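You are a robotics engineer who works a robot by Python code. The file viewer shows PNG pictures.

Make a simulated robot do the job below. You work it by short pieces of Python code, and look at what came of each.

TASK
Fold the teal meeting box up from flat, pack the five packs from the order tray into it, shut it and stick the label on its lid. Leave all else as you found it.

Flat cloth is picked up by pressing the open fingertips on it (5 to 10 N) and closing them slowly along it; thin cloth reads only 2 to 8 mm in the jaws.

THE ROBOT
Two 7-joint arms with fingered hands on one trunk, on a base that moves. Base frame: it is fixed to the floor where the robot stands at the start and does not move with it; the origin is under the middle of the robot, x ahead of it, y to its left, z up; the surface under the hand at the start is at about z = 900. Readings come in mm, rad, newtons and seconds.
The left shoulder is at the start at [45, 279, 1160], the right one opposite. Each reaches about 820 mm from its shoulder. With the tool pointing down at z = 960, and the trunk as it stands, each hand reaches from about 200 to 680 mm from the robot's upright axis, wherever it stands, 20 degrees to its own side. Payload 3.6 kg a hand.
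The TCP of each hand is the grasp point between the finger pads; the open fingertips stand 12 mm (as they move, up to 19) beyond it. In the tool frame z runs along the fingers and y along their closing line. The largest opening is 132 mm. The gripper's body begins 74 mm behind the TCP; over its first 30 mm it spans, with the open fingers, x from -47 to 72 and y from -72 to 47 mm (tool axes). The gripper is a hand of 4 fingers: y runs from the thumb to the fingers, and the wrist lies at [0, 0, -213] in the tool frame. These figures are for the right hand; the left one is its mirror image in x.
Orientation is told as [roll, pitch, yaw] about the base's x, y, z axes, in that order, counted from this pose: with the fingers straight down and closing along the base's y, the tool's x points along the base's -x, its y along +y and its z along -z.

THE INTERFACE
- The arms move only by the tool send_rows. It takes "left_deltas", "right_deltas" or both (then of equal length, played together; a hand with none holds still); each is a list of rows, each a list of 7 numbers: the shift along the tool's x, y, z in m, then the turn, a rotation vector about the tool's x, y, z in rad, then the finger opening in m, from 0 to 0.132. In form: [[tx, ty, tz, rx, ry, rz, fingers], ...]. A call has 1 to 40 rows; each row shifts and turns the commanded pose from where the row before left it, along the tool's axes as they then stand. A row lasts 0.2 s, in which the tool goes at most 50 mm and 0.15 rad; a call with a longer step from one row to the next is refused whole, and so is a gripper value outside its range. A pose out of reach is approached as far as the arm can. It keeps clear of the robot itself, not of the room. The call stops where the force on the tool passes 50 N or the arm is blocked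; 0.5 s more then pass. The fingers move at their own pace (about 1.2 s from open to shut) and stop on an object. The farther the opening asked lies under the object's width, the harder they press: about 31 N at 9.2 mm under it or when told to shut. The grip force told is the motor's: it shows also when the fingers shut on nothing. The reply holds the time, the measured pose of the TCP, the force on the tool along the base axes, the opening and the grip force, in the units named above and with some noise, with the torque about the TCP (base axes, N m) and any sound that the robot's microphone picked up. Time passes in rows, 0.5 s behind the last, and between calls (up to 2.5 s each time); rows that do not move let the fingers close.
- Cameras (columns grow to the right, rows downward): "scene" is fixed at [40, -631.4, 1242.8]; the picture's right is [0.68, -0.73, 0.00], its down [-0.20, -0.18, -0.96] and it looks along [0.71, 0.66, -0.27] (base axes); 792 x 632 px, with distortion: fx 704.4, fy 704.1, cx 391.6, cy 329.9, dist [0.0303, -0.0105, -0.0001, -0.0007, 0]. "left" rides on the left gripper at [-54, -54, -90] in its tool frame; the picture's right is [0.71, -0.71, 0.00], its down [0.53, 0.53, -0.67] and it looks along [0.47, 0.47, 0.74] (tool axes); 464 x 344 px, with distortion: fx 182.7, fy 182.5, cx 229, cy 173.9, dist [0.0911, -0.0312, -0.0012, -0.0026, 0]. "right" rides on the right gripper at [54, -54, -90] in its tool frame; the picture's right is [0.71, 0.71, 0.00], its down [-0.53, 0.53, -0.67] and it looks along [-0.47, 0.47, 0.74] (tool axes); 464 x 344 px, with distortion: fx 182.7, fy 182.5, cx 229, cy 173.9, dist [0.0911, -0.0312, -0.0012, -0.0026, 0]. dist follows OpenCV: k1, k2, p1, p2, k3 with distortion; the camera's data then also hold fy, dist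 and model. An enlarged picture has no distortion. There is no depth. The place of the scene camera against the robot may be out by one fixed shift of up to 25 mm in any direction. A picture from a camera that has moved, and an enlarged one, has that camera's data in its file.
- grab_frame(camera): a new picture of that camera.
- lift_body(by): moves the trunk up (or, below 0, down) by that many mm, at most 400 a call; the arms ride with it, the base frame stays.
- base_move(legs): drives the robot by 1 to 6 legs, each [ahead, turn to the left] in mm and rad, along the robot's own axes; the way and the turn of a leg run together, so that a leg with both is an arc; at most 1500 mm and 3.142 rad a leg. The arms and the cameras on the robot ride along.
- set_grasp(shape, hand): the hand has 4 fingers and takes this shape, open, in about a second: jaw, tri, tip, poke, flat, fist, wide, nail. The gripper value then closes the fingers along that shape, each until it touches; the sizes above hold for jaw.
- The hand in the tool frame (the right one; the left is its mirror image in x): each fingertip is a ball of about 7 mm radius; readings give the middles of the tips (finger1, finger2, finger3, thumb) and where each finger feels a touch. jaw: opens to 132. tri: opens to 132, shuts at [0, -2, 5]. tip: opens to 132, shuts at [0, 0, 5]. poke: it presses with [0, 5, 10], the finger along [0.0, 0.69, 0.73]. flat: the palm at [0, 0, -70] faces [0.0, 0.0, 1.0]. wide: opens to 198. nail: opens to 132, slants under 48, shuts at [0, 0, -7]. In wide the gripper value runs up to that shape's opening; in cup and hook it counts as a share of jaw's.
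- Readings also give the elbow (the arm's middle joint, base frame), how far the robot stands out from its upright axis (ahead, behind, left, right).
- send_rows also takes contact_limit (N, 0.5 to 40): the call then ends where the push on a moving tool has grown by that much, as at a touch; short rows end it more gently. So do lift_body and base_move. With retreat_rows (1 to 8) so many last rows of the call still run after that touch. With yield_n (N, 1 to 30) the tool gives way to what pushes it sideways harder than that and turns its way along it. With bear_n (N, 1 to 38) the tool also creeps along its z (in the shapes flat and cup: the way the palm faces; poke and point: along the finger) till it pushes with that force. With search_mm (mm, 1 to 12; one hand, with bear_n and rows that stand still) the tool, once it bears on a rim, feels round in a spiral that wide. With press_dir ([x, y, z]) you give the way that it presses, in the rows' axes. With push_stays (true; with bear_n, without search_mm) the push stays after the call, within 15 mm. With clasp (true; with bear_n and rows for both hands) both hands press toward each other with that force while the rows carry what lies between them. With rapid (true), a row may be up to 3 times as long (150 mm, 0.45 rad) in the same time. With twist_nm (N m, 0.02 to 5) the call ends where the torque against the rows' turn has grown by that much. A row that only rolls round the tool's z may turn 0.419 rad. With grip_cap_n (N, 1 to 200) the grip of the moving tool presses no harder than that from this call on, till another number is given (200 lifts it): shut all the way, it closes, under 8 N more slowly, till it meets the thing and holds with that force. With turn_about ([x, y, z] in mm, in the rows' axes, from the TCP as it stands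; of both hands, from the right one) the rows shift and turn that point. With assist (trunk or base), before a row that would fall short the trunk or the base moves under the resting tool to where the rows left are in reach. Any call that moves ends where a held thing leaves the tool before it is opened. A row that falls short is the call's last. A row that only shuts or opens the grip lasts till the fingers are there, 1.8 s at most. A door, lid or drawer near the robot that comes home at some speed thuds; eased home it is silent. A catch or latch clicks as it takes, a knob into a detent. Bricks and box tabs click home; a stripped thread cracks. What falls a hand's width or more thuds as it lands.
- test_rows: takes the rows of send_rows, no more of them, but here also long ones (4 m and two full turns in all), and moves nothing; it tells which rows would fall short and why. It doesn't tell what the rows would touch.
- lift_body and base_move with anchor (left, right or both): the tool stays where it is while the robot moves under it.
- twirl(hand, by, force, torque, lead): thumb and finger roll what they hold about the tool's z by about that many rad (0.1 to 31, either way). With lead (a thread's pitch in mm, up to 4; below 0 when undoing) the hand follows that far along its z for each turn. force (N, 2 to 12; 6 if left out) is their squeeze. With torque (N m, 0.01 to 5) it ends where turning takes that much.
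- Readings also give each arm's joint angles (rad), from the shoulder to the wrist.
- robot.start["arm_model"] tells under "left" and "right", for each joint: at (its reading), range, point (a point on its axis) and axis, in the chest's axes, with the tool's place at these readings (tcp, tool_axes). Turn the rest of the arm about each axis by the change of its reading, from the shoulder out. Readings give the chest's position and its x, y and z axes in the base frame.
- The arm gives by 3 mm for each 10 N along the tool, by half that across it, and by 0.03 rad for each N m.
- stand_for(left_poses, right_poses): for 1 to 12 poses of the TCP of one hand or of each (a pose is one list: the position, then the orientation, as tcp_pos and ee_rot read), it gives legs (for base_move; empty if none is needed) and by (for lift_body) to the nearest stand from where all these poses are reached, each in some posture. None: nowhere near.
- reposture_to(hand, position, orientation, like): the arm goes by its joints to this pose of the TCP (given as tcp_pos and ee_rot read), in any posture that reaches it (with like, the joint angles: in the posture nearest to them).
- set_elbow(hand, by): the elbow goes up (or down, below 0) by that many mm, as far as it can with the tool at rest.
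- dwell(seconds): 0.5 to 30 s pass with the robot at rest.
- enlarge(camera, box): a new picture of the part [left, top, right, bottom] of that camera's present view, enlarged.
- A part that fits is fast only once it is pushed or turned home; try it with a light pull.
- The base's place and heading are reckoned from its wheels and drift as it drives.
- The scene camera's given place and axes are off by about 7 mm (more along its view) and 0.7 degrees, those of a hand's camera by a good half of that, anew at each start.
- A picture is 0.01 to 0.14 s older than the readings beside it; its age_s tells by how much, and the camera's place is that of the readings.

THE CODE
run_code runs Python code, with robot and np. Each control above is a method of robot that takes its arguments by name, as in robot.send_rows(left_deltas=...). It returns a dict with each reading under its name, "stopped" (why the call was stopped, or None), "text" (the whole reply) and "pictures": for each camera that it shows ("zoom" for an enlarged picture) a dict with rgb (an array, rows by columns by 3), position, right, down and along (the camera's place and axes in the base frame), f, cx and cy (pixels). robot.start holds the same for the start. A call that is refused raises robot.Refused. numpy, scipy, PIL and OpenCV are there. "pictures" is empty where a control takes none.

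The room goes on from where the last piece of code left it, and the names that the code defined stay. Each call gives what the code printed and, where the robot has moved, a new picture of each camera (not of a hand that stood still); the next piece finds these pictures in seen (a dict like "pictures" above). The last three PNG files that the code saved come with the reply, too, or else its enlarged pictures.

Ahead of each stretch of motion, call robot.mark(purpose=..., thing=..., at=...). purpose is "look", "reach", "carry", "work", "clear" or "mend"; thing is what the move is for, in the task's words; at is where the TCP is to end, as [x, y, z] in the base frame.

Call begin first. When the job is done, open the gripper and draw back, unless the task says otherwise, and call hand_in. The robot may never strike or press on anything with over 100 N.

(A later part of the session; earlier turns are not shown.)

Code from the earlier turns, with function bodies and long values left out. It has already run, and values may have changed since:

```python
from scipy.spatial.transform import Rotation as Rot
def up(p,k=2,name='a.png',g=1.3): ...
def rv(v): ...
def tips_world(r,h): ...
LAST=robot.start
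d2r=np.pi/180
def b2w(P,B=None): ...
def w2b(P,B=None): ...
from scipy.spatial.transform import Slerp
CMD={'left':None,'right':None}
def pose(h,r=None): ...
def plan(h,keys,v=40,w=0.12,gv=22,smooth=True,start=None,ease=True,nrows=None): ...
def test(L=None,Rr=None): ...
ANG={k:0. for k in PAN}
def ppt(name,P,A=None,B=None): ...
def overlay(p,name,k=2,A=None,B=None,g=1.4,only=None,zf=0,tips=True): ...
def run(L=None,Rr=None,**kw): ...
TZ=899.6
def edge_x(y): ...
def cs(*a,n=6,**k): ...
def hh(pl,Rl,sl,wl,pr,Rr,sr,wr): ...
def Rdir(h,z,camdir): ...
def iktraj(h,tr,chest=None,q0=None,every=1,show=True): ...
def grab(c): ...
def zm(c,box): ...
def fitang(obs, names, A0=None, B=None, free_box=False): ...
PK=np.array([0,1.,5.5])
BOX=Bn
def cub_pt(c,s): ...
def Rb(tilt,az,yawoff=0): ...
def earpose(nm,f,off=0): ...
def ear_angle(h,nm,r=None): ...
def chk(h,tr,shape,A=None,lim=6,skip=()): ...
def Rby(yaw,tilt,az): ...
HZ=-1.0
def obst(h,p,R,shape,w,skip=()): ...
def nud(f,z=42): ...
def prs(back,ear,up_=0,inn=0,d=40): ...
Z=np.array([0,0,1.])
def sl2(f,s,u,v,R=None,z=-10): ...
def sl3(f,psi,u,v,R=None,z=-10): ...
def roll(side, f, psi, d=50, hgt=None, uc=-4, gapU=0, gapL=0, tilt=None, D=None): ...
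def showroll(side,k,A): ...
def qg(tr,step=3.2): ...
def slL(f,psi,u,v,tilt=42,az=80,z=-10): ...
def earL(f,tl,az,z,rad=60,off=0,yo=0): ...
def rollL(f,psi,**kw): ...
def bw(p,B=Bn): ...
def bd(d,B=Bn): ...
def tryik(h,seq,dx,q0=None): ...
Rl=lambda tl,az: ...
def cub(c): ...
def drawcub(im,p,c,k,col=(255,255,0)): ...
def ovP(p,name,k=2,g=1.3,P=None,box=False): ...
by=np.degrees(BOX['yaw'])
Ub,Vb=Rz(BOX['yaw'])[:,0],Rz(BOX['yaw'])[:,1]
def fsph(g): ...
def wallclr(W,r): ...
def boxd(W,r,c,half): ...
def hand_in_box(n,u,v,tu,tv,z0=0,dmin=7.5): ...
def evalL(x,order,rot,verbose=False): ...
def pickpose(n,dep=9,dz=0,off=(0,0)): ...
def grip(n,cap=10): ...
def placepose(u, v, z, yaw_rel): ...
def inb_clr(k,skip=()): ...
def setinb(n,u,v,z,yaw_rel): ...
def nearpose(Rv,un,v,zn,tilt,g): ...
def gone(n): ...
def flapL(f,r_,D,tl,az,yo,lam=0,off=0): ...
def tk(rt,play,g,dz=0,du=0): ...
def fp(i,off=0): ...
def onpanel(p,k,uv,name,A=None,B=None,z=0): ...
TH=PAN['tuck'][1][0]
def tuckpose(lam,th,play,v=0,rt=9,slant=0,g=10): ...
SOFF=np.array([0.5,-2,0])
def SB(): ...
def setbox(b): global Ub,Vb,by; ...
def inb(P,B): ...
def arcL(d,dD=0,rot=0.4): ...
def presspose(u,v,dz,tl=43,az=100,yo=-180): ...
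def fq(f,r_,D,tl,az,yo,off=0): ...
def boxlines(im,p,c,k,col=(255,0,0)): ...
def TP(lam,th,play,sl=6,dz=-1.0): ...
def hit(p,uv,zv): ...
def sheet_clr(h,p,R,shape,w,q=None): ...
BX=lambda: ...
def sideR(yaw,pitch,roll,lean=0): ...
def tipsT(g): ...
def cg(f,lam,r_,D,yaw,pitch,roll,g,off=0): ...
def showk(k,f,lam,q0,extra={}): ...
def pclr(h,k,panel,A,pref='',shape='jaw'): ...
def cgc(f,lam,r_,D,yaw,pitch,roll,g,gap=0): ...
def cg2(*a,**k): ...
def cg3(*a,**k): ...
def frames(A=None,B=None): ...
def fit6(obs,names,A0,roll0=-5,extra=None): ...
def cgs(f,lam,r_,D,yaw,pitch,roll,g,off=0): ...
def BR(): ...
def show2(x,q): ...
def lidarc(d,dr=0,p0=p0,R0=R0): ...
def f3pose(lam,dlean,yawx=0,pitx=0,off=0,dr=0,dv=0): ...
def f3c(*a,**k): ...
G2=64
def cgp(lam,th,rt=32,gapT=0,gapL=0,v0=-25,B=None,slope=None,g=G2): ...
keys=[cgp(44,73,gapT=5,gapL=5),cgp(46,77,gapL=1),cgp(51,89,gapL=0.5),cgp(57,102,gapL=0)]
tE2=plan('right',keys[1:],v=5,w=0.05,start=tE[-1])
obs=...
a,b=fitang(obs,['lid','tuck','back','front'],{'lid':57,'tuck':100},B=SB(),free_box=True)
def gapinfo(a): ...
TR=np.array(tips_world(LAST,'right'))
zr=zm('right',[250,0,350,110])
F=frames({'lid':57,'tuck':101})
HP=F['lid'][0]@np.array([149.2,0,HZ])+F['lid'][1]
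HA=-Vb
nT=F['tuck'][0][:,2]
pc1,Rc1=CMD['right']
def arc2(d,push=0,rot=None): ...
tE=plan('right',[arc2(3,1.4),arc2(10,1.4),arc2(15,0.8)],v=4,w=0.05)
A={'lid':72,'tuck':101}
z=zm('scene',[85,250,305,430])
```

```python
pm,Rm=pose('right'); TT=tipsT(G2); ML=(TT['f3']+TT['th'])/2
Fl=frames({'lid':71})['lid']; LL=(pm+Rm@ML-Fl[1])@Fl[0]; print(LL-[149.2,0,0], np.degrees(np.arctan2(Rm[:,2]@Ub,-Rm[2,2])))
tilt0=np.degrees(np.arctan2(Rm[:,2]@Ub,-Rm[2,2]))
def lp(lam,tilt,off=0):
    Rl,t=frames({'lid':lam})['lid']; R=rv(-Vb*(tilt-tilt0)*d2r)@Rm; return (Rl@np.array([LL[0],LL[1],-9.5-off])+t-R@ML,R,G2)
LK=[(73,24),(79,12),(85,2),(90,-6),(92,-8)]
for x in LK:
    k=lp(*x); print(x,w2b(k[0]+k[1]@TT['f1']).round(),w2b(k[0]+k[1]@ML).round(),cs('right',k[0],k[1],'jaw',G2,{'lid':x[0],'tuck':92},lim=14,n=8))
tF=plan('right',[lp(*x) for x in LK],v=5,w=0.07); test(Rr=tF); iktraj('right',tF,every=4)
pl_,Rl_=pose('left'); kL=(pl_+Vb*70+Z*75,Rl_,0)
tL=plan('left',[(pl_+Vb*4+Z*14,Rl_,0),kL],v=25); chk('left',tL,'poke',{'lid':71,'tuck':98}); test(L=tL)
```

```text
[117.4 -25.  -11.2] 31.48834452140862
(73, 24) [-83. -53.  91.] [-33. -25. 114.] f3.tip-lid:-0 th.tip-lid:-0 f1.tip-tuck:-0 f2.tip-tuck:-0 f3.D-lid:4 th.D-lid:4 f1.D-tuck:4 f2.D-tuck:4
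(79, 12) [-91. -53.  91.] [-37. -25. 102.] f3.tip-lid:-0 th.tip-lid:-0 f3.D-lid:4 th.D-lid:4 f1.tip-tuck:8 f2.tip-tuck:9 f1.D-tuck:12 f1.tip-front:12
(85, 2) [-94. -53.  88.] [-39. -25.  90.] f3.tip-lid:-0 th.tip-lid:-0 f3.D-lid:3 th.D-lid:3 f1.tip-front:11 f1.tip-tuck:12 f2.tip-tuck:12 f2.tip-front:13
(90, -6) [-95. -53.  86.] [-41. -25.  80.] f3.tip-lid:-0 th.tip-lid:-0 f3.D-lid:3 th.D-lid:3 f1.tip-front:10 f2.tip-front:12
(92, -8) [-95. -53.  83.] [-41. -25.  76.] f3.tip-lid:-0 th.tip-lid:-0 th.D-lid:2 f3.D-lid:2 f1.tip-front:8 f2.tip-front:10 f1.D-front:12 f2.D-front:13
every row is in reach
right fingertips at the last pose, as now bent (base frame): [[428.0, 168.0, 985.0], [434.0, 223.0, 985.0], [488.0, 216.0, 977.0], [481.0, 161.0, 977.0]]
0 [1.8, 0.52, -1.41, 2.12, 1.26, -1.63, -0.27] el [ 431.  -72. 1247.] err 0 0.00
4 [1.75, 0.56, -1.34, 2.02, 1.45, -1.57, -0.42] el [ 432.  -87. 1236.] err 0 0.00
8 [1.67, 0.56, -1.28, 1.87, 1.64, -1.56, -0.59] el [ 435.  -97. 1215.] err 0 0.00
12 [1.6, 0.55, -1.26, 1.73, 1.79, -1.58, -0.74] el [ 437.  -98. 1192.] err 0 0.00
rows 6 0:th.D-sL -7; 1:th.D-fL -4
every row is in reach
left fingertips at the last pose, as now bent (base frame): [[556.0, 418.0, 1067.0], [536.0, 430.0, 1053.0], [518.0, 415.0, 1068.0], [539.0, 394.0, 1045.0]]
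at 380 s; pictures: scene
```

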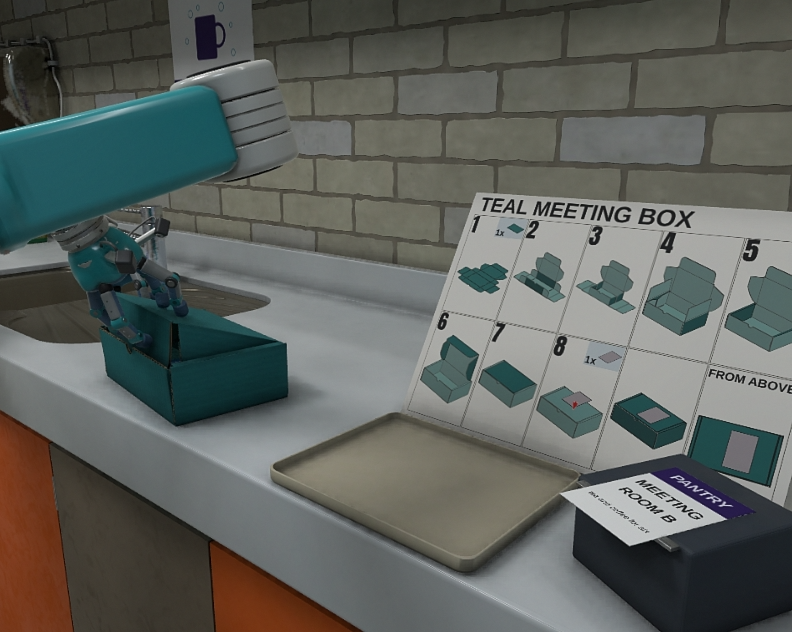

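```python
tL=plan('left',[(pl_+Vb*1.5+Z*2,Rl_,0),(pl_+Vb*9+Z*9,Rl_,0)],v=7); tL2=plan('left',[kL],v=30,start=tL[-1])
robot.mark(purpose='clear',thing='left wall of the teal meeting box',at=[float(x) for x in kL[0]])
r=run(L=tL+tL2[1:]); print(LAST['right_contact_force'],LAST['right_tcp_pos'])
def lp(lam,tilt,off=0):
    Rl,t=frames({'lid':lam})['lid']; R=rv(-Vb*(tilt-tilt0)*d2r)@Rm; roll_=6.5*((tilt0-tilt)+(lam-71))*d2r
    return (Rl@np.array([LL[0]-roll_,LL[1],-9.5-off])+t-R@ML,R,G2)
LK=[(73,22),(79,8),(85,-3),(89,-10)]
for x in LK:
    k=lp(*x); print(x,w2b(k[0]+k[1]@TT['f1']).round(),w2b(k[0]+k[1]@ML).round(),cs('right',k[0],k[1],'jaw',G2,{'lid':x[0],'tuck':92},lim=14,n=8))
tF=plan('right',[lp(*x) for x in LK],v=5,w=0.07)
robot.mark(purpose='work',thing='shut the lid of the teal meeting box',at=[float(x) for x in tF[-1][0]])
r=run(Rr=tF,contact_limit=9)
A={'lid':89,'tuck':90}
z=zm('scene',[85,280,305,440]); overlay(z,'a.png',k=1,A=A,B=SB()); up(z,1,'c.png',1.5)
```

```text
t 382.7 stopped: None
  left [ 538.3  396.9 1048.1] [-45.5   0.9   4.1] F [0.1 0.2 0.1] T [-0.01, 0.01, -0.04] w 0.0 g 0.1 q [1.21, 1.27, -0.99, 1.87, -0.98, 1.03, -0.76]
   | right_touch: [-, -, [-40.2, 4.0, 12.5], [2.6, -36.0, 9.6]]
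   | left joints allow a turn about the tool's z of: [2.443, -4.712]
   err left [-1.1  2.5 -8.8] [ 1.   1.2 -0. ]
[1.6, 0.1, 2.0] [471.8, 190.7, 1009.8]
(73, 22) [-83. -53.  93.] [-32. -25. 113.] f3.tip-lid:-0 th.tip-lid:-0 f1.tip-tuck:-0 f2.tip-tuck:-0 f3.D-lid:4 f1.D-tuck:4 th.D-lid:4 f2.D-tuck:4
(79, 8) [-88. -53.  94.] [-33. -25. 101.] f3.tip-lid:-0 th.tip-lid:-0 f3.D-lid:4 th.D-lid:4 f1.tip-tuck:6 f2.tip-tuck:6 f1.D-tuck:10 f2.D-tuck:10
(85, -3) [-89. -53.  92.] [-34. -25.  90.] f3.tip-lid:-0 th.tip-lid:-0 f3.D-lid:3 th.D-lid:3 f1.tip-tuck:8 f2.tip-tuck:8 f1.D-tuck:12 f2.D-tuck:12
(89, -10) [-88. -53.  91.] [-34. -25.  82.] f3.tip-lid:-0 th.tip-lid:-0 f3.D-lid:2 th.D-lid:2 f1.tip-front:12 f2.tip-front:14 f1.tip-tuck:14
t 384.8 stopped: stopped in row 8 (right hand): the force on the tool changed by as much as was asked; the commanded pose now lies on the row's line, as far along as the tool got
  right [ 466.   192.3 1012. ] [-7.3 -8.2 38.7] F [1.3 0.6 4.1] T [0.0, -0.14, -0.02] w 64.2 g 0.1 q [1.72, 0.58, -1.28, 1.94, 1.57, -1.57, -0.53]
   | right_touch: [-, -, [-38.6, 3.2, 12.8], [4.4, -41.9, 11.9]]
   | right joints allow a turn about the tool's z of: [3.491, -2.443]
   | stopped in row 8 (right hand): the force on the tool changed by as much as was asked; the commanded pose now lies on the row's line, as far along as the tool got
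   err right [ 0.4  2.1 18. ] [ -1.9 -20.9  -0.1]
at 385 s; pictures: scene, right, left, a.png, c.png
```

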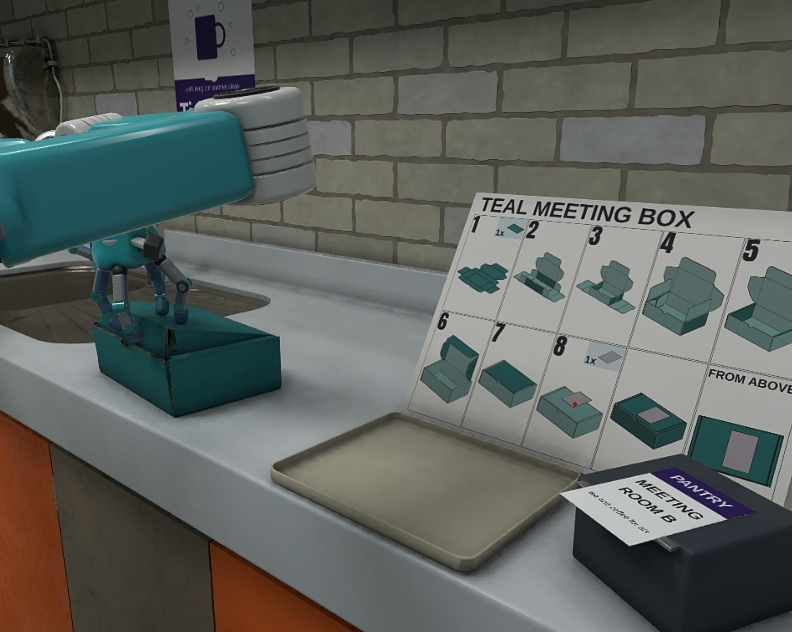

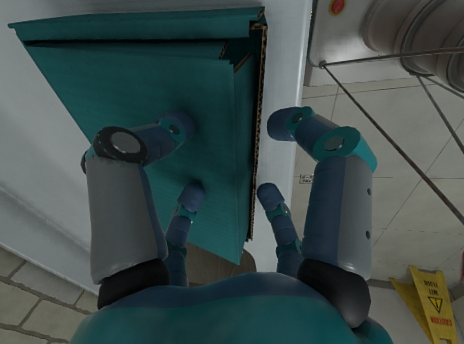

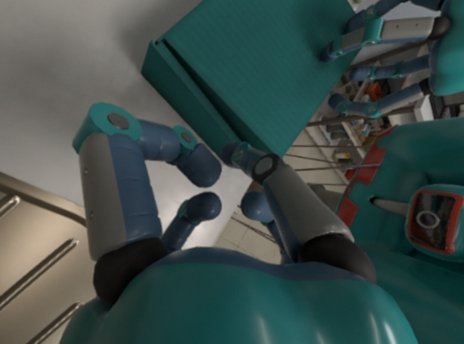

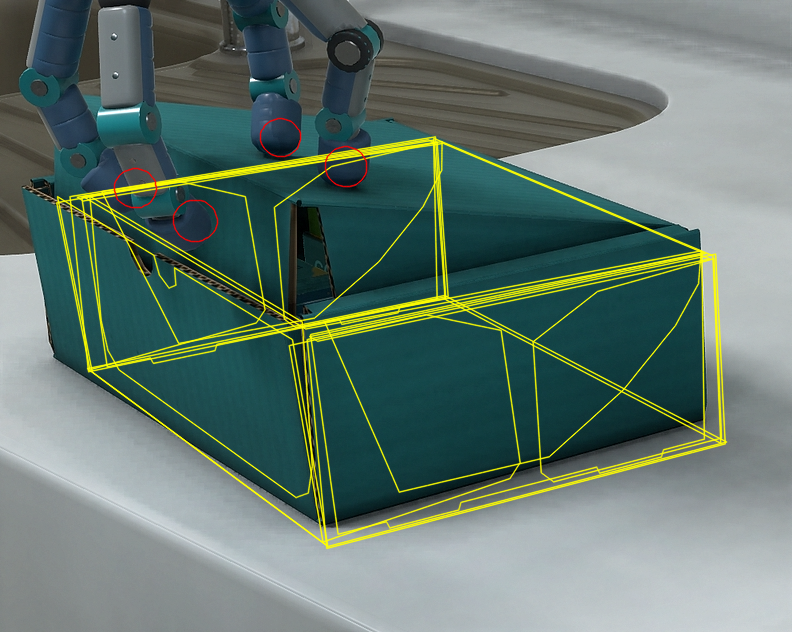

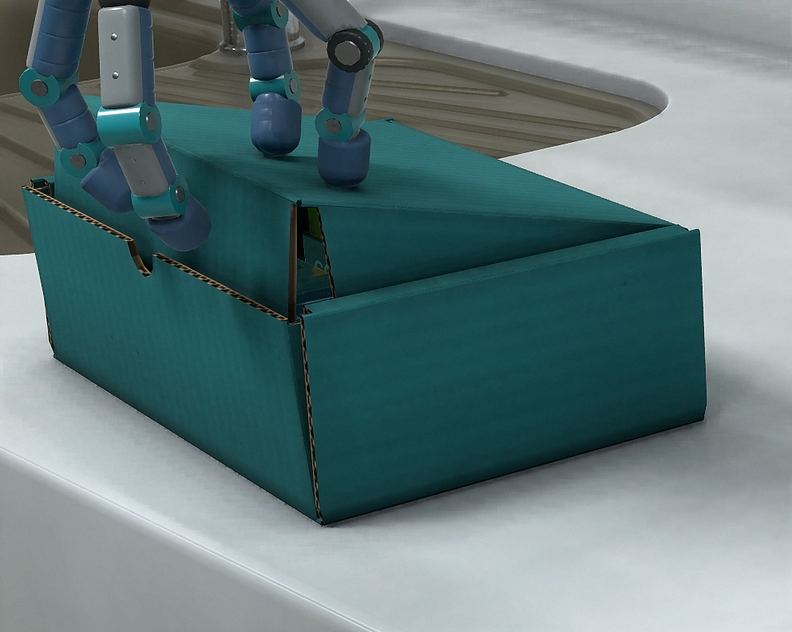

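```python
obs=[(z,1,'lid',(300.26,-107.2,-1.5),(298,204),1),(z,1,'front',(-150.7,-114.3,-1.5),(295,322),1),(z,1,'front',(-150.7,114.3,-1.5),(24,187),1),(z,1,'base',(-77.5,-118.5,-3),(324,526),1),(z,1,'base',(77.5,-119,-3),(704,421),1),(z,1,'base',(-78,117,-3),(54,358),1),(z,1,'oR',(76.87,-190.5,-3),(700,231),1)]
zr=zm('right',[0,0,330,280]); up(zr,2,'b.png',1.7)
a,b=fit6(obs,['lid','front','back'],{'lid':76,'front':86,'back':90},roll0=0)
pl=grab('left'); overlay(pl,'c.png',k=2,g=1.6,A=a,B=b,only=('base','oL','sL','fL','lid','front','tuck')); overlay(zr,'a.png',k=2,g=1.7,A=a,B=b,only=('base','oR','sR','fR','lid','front','tuck'));
```

```text
{'lid': 71.5, 'front': 85.8, 'back': 93.9} du dv yaw roll pitch [-3.4 32.6  3.7  0.6  0.1] res mm [ 0.   0.  -1.  -0.9  0.4 -1.2  1.9  0.8  0.6  0.3 -0.   0.8 -1.9  0.3
  0.3]
at 385 s; pictures: b.png, c.png, a.png
```

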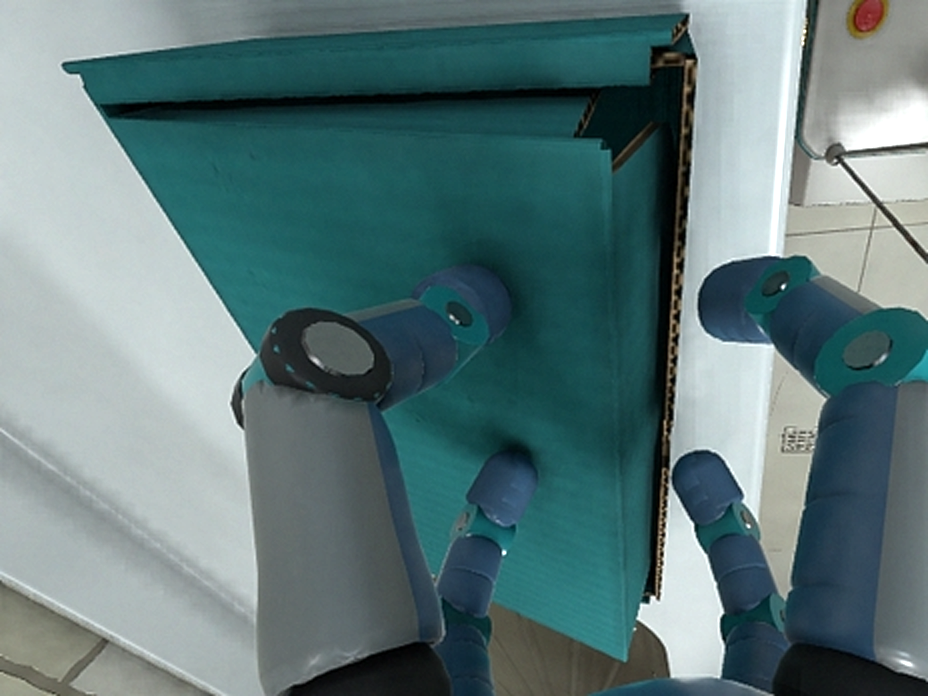

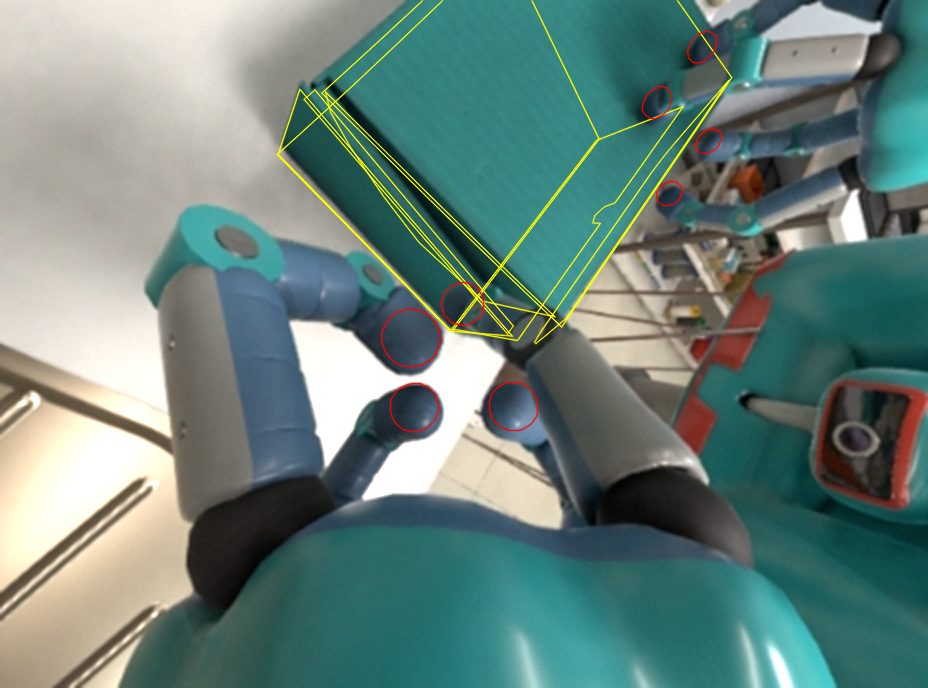

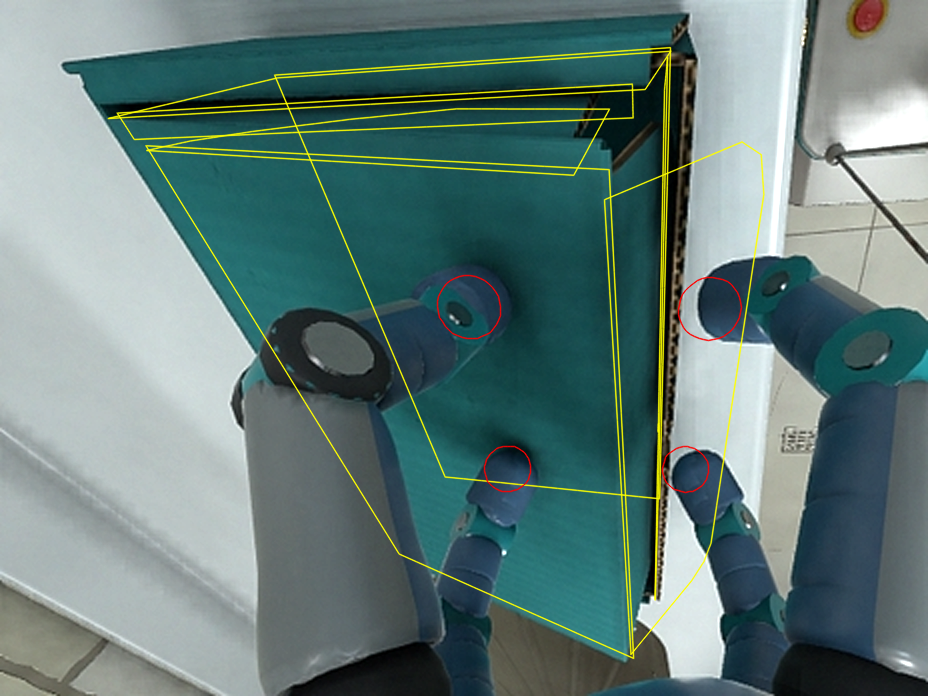

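```python
zl=zm('left',[130,20,310,180]); up(zl,2,'b.png',2.2)
zr2=zm('right',[180,10,290,90]); up(zr2,2,'a.png',2.6)
print(LAST['text'])
```

```text
time_s: 384.8
left_tcp_pos: [538.3, 396.9, 1048.0]
left_ee_rot: [-0.794, 0.015, 0.072]
left_contact_force: [-0.7, -0.2, 0.3]
left_wrist_torque: [0.02, 0.01, 0.0]
left_grip_width: 0.0
left_grasp_force: 0.0
left_shape: poke
left_fingertips: [[-18.6, -0.1, -27.8], [-0.2, 20.3, -26.9], [19.4, -1.1, -27.4], [-0.6, -0.2, 4.8]]
left_joint angles: [1.21, 1.272, -0.993, 1.873, -0.981, 1.03, -0.757]
left_elbow: [319.7, 749.7, 1172.8]
right_tcp_pos: [466.0, 192.3, 1012.0]
right_ee_rot: [-0.128, -0.143, 0.675]
right_contact_force: [1.3, 0.6, 4.1]
right_wrist_torque: [0.0, -0.14, -0.02]
right_grip_width: 64.2
right_grasp_force: 0.1
right_shape: jaw
right_fingertips: [[38.3, -0.1, 5.0], [0.1, 39.3, 5.3], [-38.1, 0.0, 5.5], [-0.2, -39.6, 5.3]]
right_touch: [-, -, [-38.6, 3.2, 12.8], [4.4, -41.9, 11.9]]
right_joint angles: [1.716, 0.578, -1.279, 1.937, 1.567, -1.567, -0.527]
right_elbow: [435.8, -97.6, 1231.2]
right joints allow a turn about the tool's z of: [3.491, -2.443]
trunk travel left (down, up): [-425.0, 251.0]
robot x, y, heading: [83.3, 223.8, -0.007]
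stands out: [530.0, 261.0, 594.0, 370.0]
chest position: [91.3, 222.1, 1147.3]
chest axes: [[0.9995, -0.0049, -0.0296], [0.0049, 1.0, 0.0], [0.0296, -0.0001, 0.9996]]
stopped in row 8 (right hand): the force on the tool changed by as much as was asked; the commanded pose now lies on the row's line, as far along as the tool got
at 385 s; pictures: b.png, a.png
```

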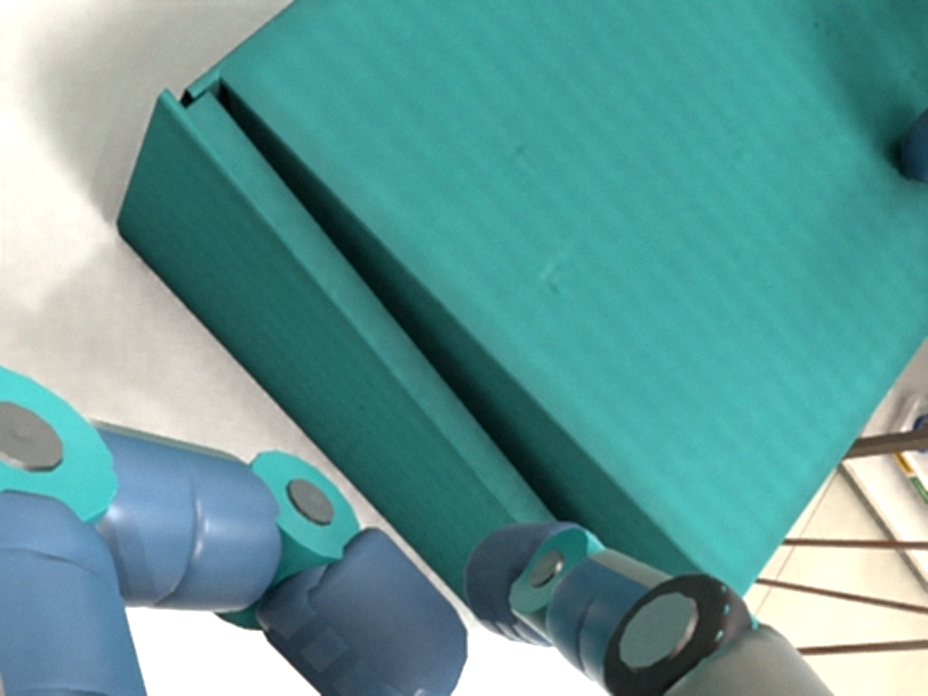

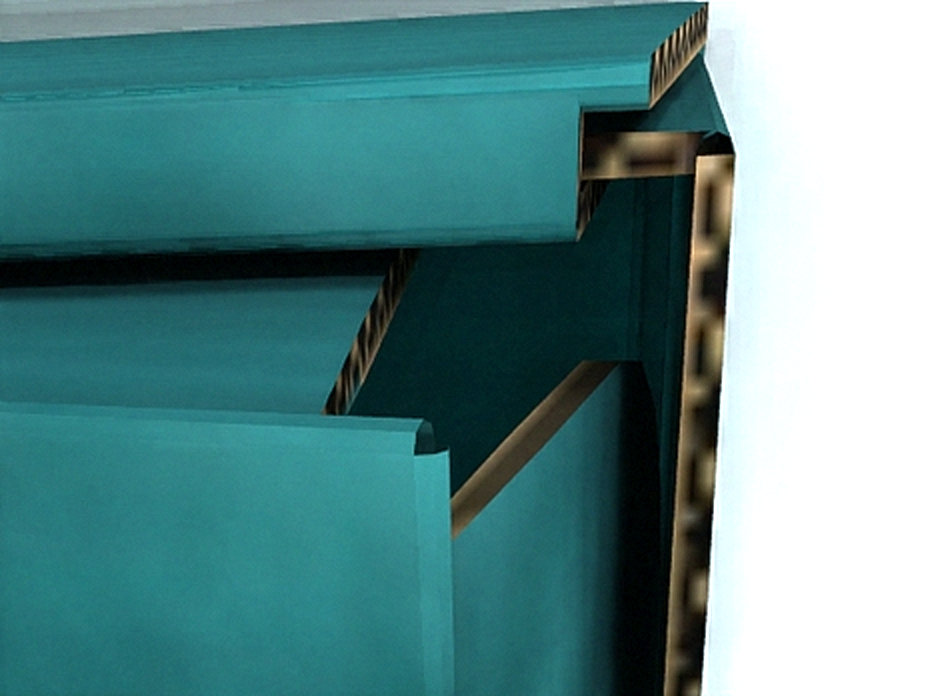

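```python
obs2=obs+[(zl,2,'oL',(76.87,190.5,-3),(165,91),0),(zl,2,'base',(77.5,119,-2),(119,228),0),(zr,2,'oR',(76.87,-190.5,-3),(64,65),0),(zr,2,'front',(-150.7,-114.3,-3),(697,58),0),(zr,2,'lid',(301,107.2,-3),(627,661),0),(zr,2,'lid',(301,-107.2,-3),(606,146),0)]
a,b=fit6(obs2,['lid','front','back'],{'lid':76,'front':86,'back':90},roll0=0,extra=lambda a,b,F:[b['R'][2,1]*1000,b['R'][2,0]*1000])
setbox(dict(c=np.r_[b['c'][:2],902.5]+SOFF,yaw=b['yaw'])); ANG.update(lid=a['lid'],back=a['back'],front=a['front'],tuck=98); print(BOX,by)
Fl=frames()['lid']; print(((np.array(tips_world(LAST,'right'))-Fl[1])@Fl[0]-[149.2,0,0]).round(1))
pc,Rc=CMD['right']; nL=Fl[0][:,2]
r=run(Rr=plan('right',[(pc+3*nL,Rc,G2)],v=1.5)+[(pc+3*nL,Rc,G2)]*2)
```

```text
{'lid': 72.9, 'front': 85.2, 'back': 92.5} du dv yaw roll pitch [-2.7 24.8  2.9 -0.1  0. ] res mm [ 1.1 -1.3 -2.4 -1.1  2.1  0.3  1.8  1.2  2.9  0.8  3.   2.6 -0.1 -0.
  2.9 -1.3  0.2 -0.3  4.   2.5  0.1 -0.3  0.6 -0.7  0.6 -0.7  0.1 -1.1
 -0.4]
{'c': array([534.3, 232.2, 902.5]), 'yaw': np.float64(-0.06977651673640366)} -3.9978999181198827
[[167.7 -70.3  13.9]
 [165.9 -15.5  13.2]
 [116.5 -19.  -10.2]
 [117.9 -73.8  -9.6]]
t 386.0 stopped: None
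  right [ 464.4  191.  1011.5] [-7.3 -8.4 38.5] F [ 1.7 -0.5  8. ] T [0.11, -0.26, -0.02] w 64.1 g 0.0 q [1.71, 0.58, -1.28, 1.94, 1.56, -1.57, -0.52]
   | right_touch: [-, -, [-37.8, 3.8, 13.6], [4.1, -42.1, 11.8]]
   | right joints allow a turn about the tool's z of: [3.491, -2.443]
   err right [-0.8 -1.3  3.6] [ 0.2 -0.4 -0.2]
at 386 s; pictures: scene
```

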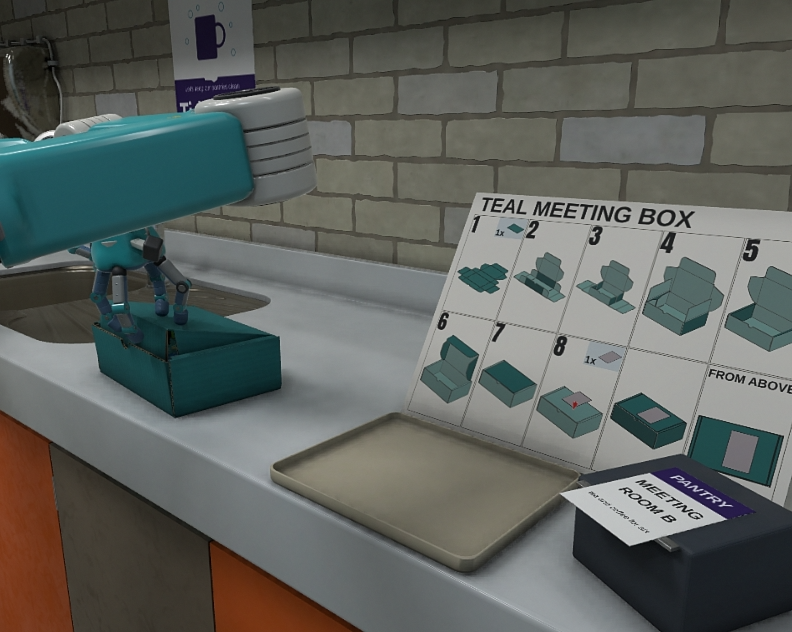

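```python
p=grab('scene'); pl=grab('left')
for uv in [(270,300),(255,310),(240,312),(200,285),(90,341),(60,342)]: print(uv,hit(p,uv,TZ).round())
up(pl,2,'a.png',1.5)
for uv in [(0,174),(40,195),(82,220)]: print('left cam',uv,hit(pl,uv,TZ).round())
print(b2w((0,120,0)),b2w((-80,120,0)),b2w((80,120,0)),edge_x(np.array([250.,400.])))
```

```text
(270, 300) [926. 561. 900.]
(255, 310) [851. 511. 900.]
(240, 312) [820. 518. 900.]
(200, 285) [908. 803. 900.]
(90, 341) [528. 531. 900.]
(60, 342) [491. 561. 900.]
left cam (0, 174) [640. 505. 900.]
left cam (40, 195) [608. 507. 900.]
left cam (82, 220) [566. 512. 900.]
[542.7 351.9 902.5] [462.9 357.5 902.5] [622.5 346.3 902.5] [411.7 405.6]
at 386 s; pictures: a.png
```

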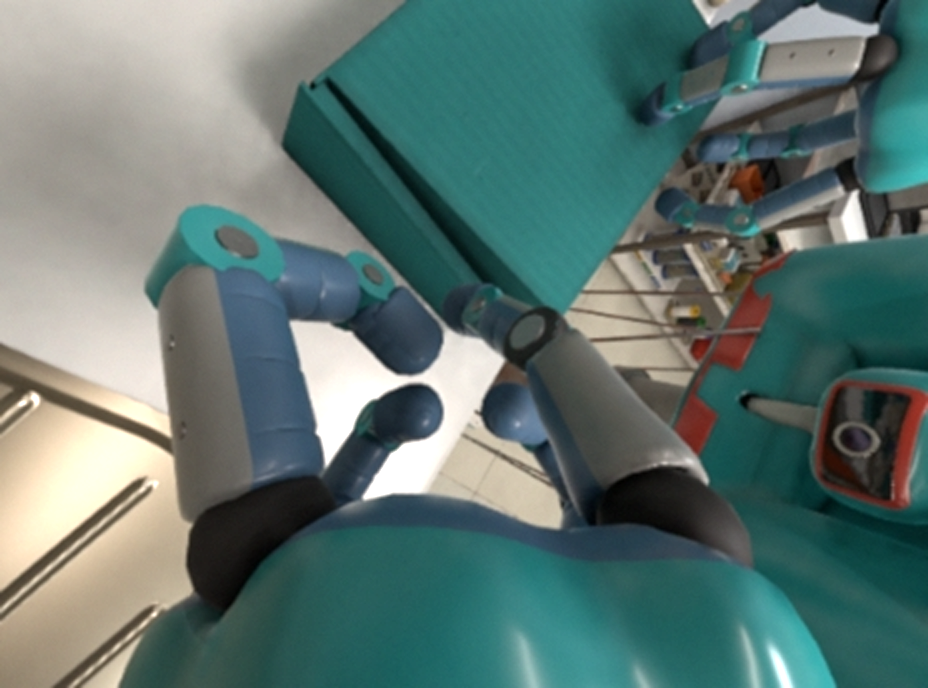

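```python
ANG.update(back=90,lid=75.4,fR=90,fL=97,tuck=98)
def lfin(lam,r_,v,off=0,tl=38,az=100,yo=-180):
    R=Rb(tl,az,yo); return ppt('lid',(149.2+r_,v,-9.7-off),{'lid':lam})-R@PK,R
kl=lfin(72.8,120,72); klh=lfin(72.8,116,86,22,tl=41)
tL=plan('left',[klh,kl],v=22); chk('left',tL,'poke',{'lid':72.8},lim=8); print(hh(kl[0],kl[1],'poke',0,*pose('right'),'jaw',G2)); test(L=tL)
def tap(v,z=52,pit=45,u=8):
    R=Rdir('right',BX()@np.array([0,np.cos(pit*d2r),-np.sin(pit*d2r)]),-Vb); return (b2w((u,v,z))-R@(TT['f2']+TT['f3'])/2,R,G2)
VC=-119.8-7
k=tap(VC); print(k[0],cs('right',k[0],k[1],'jaw',G2,{'lid':72.8},lim=25,n=12))
k0=tap(VC-85); print(k0[0],obst('right',k0[0],k0[1],'jaw',G2),sheet_clr('right',k0[0],k0[1],'jaw',G2))
pm,Rm=pose('right'); nL=frames()['lid'][0][:,2]
sl=Slerp([0,1],Rot.from_matrix([Rm,k0[1]]))
Ku=(pm-nL*12,Rm,G2); Kv=(b2w((-35,-120,135)),sl([0.3]).as_matrix()[0],G2); Kw=(b2w((0,-215,85)),sl([0.85]).as_matrix()[0],G2)
tR1=plan('right',[Ku],v=5); tR2=plan('right',[Kv,Kw,k0],v=30,start=tR1[-1]); chk('right',tR2,'jaw',{'lid':72.8},lim=8); iktraj('right',tR1+tR2[1:],every=4)
tT=[k0,tap(VC-64),tap(VC-14.5),tap(VC+35)]; test(Rr=tR1+tR2[1:]+tT[1:])
```

```text
rows 6 5:f2.D-lid 7; 6:f2.D-lid -3
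(61, 'th.M', 'f3.M')
every row is in reach
left fingertips at the last pose, as now bent (base frame): [[521.0, 329.0, 1043.0], [501.0, 343.0, 1030.0], [484.0, 325.0, 1042.0], [505.0, 307.0, 1017.0]]
[531.9  82.2 938.5] f2.tip-oR:2 f3.tip-oR:2 f2.D-oR:2 f3.D-oR:2 f2.tip-eFR:4 f3.tip-eBR:4 f2.D-eFR:4 f3.D-eBR:4 f2.D-sR:7 f3.D-sR:7 f1.tip-table:9 f2.M-eFR:9
[525.9  -2.6 938.5] (14, 'cam', 'tray') (91, 'th.D')
rows 10 0:th.tip-lid 4; 1:f2.tip-tuck 7; 2:f1.tip-lid 3; 3:f2.tip-lid 7; 10:(14, 'cam', 'tray')
0 [1.71, 0.57, -1.28, 1.94, 1.56, -1.56, -0.53] el [ 434.  -96. 1226.] err 0 0.00
4 [1.73, 0.58, -1.27, 1.92, 1.58, -1.58, -0.54] el [ 433.  -97. 1233.] err 0 0.00
8 [1.48, 1.02, -1.09, 2.08, 1.66, -1.35, -0.87] el [ 381. -238. 1203.] err 0 0.00
12 [1.01, 1.29, -0.93, 1.94, 1.97, -1.02, -1.56] el [ 294. -322. 1142.] err 0 0.00
14 [0.87, 1.26, -0.91, 1.85, 2.06, -0.97, -1.77] el [ 284. -325. 1114.] err 0 0.00
every row is in reach
right fingertips at the last pose, as now bent (base frame): [[504.0, 102.0, 915.0], [507.0, 141.0, 954.0], [561.0, 137.0, 954.0], [559.0, 98.0, 916.0]]
at 386 s; pictures: scene
```

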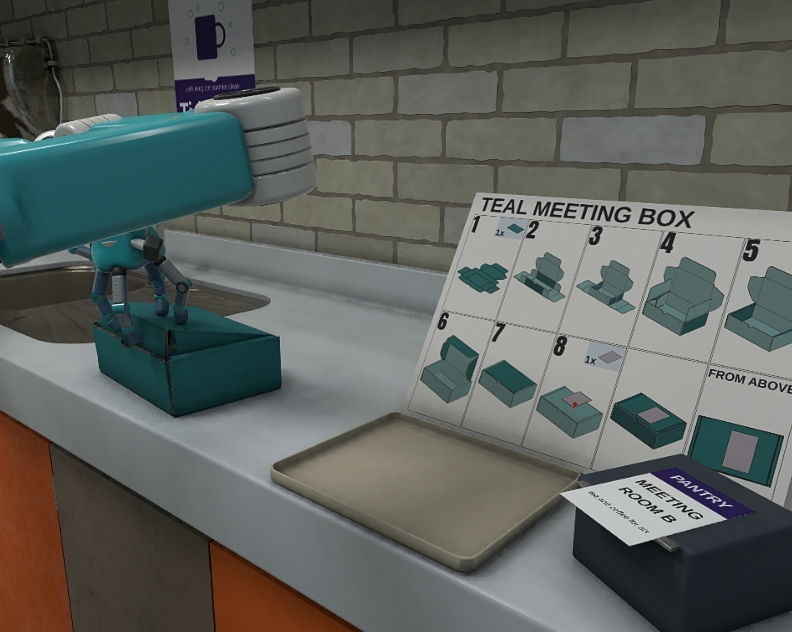

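```python
for tl in (30,24,18):
    kl=lfin(72.8,120,72,tl=tl); print(tl,cs('left',kl[0],kl[1],'poke',0,{'lid':72.8},lim=14),hh(kl[0],kl[1],'poke',0,*pose('right'),'jaw',G2),iktraj('left',[kl],show=False).round(1))
def tap(v,z=54,pit=48,u=8,g=46):
    T=tipsT(g); R=Rdir('right',BX()@np.array([0,np.cos(pit*d2r),-np.sin(pit*d2r)]),-Vb); return (b2w((u,v,z))-R@(T['f2']+T['f3'])/2,R,g)
for z_,pit,g in [(54,48,46),(56,45,46),(58,48,56),(56,42,40)]:
    k=tap(VC,z_,pit,8,g); k0=tap(VC-85,z_,pit,8,g); print(z_,pit,g,cs('right',k[0],k[1],'jaw',g,{'lid':72.8},lim=30,n=40,skip=('eFR','eBR','iR','base','back','fR')),obst('right',k0[0],k0[1],'jaw',g))
```

```text
30 th.tip-lid:-0 f2.D-lid:2 f2.D-fL:3 th.D-lid:4 f2.M-lid:6 f2.M-fL:6 (56, 'th.M', 'f3.M') [ 1.5  1.  -1.2  2.  -1.3  1.1 -0.2]
24 th.tip-lid:-0 th.D-lid:4 f2.D-lid:5 f2.D-fL:7 f2.M-lid:9 f2.M-fL:10 (52, 'th.M', 'f3.M') [ 1.5  1.  -1.2  2.  -1.3  1.2 -0.2]
18 th.tip-lid:-0 th.D-lid:4 f2.D-lid:9 f2.D-fL:11 f2.M-lid:12 f2.M-fL:13 (47, 'th.M', 'f3.M') [ 1.6  0.9 -1.3  1.9 -1.3  1.2 -0.1]
54 48 46 f2.D-oR:1 f3.D-oR:1 f2.tip-oR:2 f3.tip-oR:2 f2.D-sR:4 f3.D-sR:4 f2.M-sR:6 f3.M-sR:6 f3.M-lid:16 f3.D-lid:16 f1.D-table:21 f2.M-lid:25 f3.tip-lid:28 (28, 'cam', 'tray')
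56 45 46 f2.D-oR:2 f3.D-oR:2 f2.tip-oR:2 f3.tip-oR:2 f2.D-sR:4 f3.D-sR:4 f2.M-sR:7 f3.M-sR:7 f3.D-lid:16 f3.M-lid:16 f1.D-table:22 f2.M-lid:25 f3.tip-lid:27 (23, 'cam', 'tray')
58 48 56 f2.D-oR:2 f3.D-oR:2 f2.tip-oR:2 f3.tip-oR:2 f2.D-sR:4 f3.D-sR:4 f2.M-sR:8 f3.M-sR:8 f3.D-lid:14 f3.M-lid:16 f1.tip-table:21 f2.M-lid:24 f3.tip-lid:25 (30, 'cam', 'tray')
56 42 40 f2.D-oR:2 f3.D-oR:2 f2.tip-oR:2 f3.tip-oR:2 f2.D-sR:4 f3.D-sR:4 f2.M-sR:8 f3.M-sR:8 f3.D-lid:16 f3.M-lid:17 f1.D-table:22 f2.M-lid:26 f3.tip-lid:28 (16, 'cam', 'tray')
at 386 s; pictures: none, as the robot has not moved
```

```python
kl=lfin(73.2,120,74,tl=22); klh=lfin(73.2,116,90,22,tl=28)
tL=plan('left',[klh,kl],v=22,w=0.1); chk('left',tL,'poke',{'lid':75.4},lim=8)
robot.mark(purpose='mend',thing='hold the lid of the teal meeting box',at=[float(x) for x in kl[0]])
r=run(L=tL)
Fl=frames({'lid':73.2})['lid']; print(((np.array(tips_world(LAST,'left'))-Fl[1])@Fl[0]-[149.2,0,0]).round(1))
GT=56; tp=lambda v: tap(v,55,48,8,GT); k0=tp(VC-85)
sl=Slerp([0,1],Rot.from_matrix([Rm,k0[1]]))
Ku=(pm-nL*14,Rm,G2); Kv=(b2w((-38,-118,150)),sl([0.25]).as_matrix()[0],G2); Kw=(b2w((0,-212,92)),sl([0.85]).as_matrix()[0],GT)
tR1=plan('right',[Ku],v=5); tR2=qg(plan('right',[Kv,Kw,k0],v=30,start=tR1[-1])); chk('right',tR2,'jaw',{'lid':72.8},lim=8)
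z=zm('scene',[85,230,305,420]); up(z,1,'c.png',1.5)
```

```text
rows 6 6:th.tip-lid 4
t 387.7 stopped: None
  left [ 503.1  308.5 1021.1] [-22.    0.1   5.8] F [ 0.1  0.5 -0.1] T [0.05, 0.03, 0.02] w 0.0 g 0.0 q [1.55, 0.97, -1.24, 1.96, -1.35, 1.2, -0.15]
   | right_touch: [-, -, [-40.0, 3.5, 12.7], [3.6, -42.2, 11.8]]
   | left joints allow a turn about the tool's z of: [2.793, -4.189]
   err left [-0.9 -1.1 -1.2] [-0.   0.1 -0.2]
[[113.7  87.3 -43. ]
 [131.7 102.4 -28.7]
 [149.4  79.7 -32.3]
 [120.   72.1  -9.6]]
rows 10 0:th.tip-lid 6
at 388 s; pictures: scene, left, c.png
```

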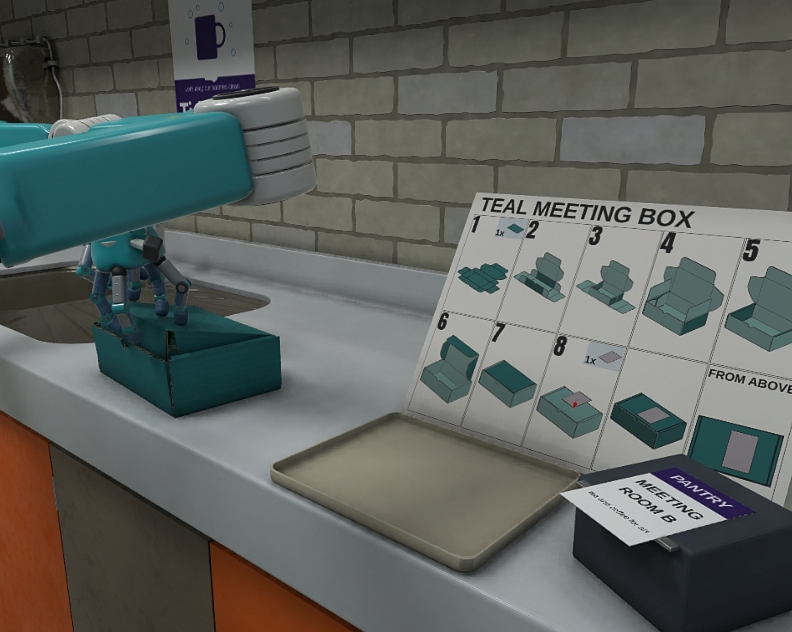

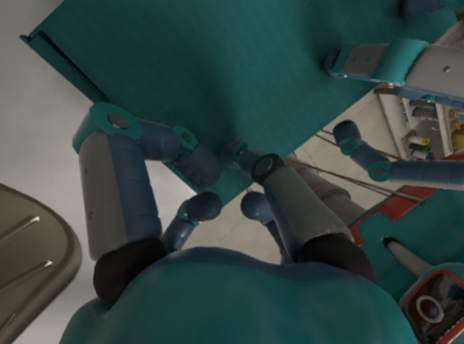

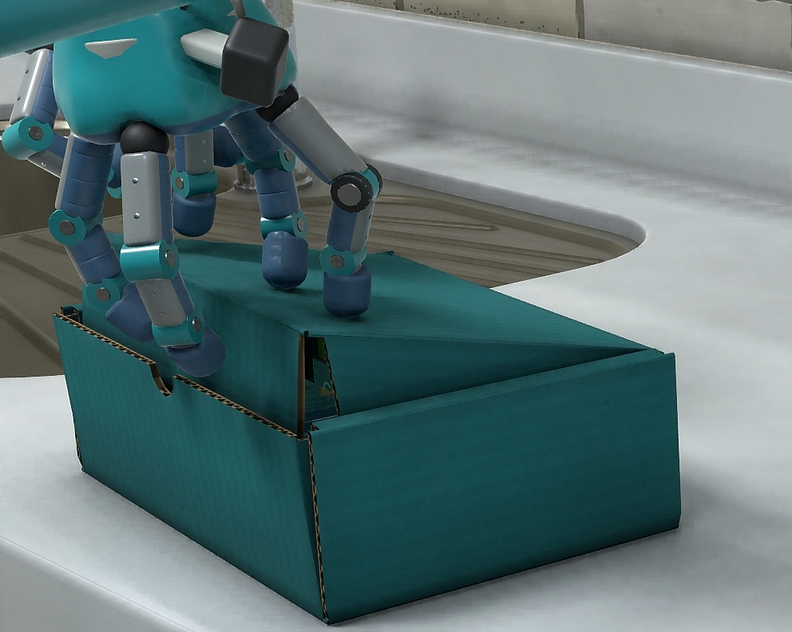

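```python
zb=z
robot.mark(purpose='mend',thing='right wall of the teal meeting box',at=[float(x) for x in k0[0]])
r=run(Rr=tR1+tR2[1:]); print(LAST['left_contact_force'],LAST['left_tcp_pos'])
z=zm('scene',[85,230,305,420]); up(z,1,'c.png',1.5)
pr=grab('right'); overlay(pr,'b.png',k=2,g=1.6,A={'lid':73},only=('base','oR','sR','fR','lid','front'))
pl=grab('left'); overlay(pl,'a.png',k=2,g=1.6,A={'lid':73},only=('base','oL','sL','lid','front'));
```

```text
t 391.8 stopped: None
  right [523.8  -3.2 948.9] [ 32.3 -28.2  32.5] F [ 0.1 -0.2 -0.8] T [-0.03, 0.01, -0.02] w 54.9 g 0.0 q [0.92, 1.28, -0.91, 1.89, 2.01, -1.01, -1.68]
   | right joints allow a turn about the tool's z of: [5.236, -1.396]
   err right [-2.2 -1.9  4.2] [-0.2 -0.1 -0.2]
[-0.1, 0.2, 0.4] [502.3, 308.9, 1021.8]
at 392 s; pictures: scene, right, c.png, b.png, a.png
```

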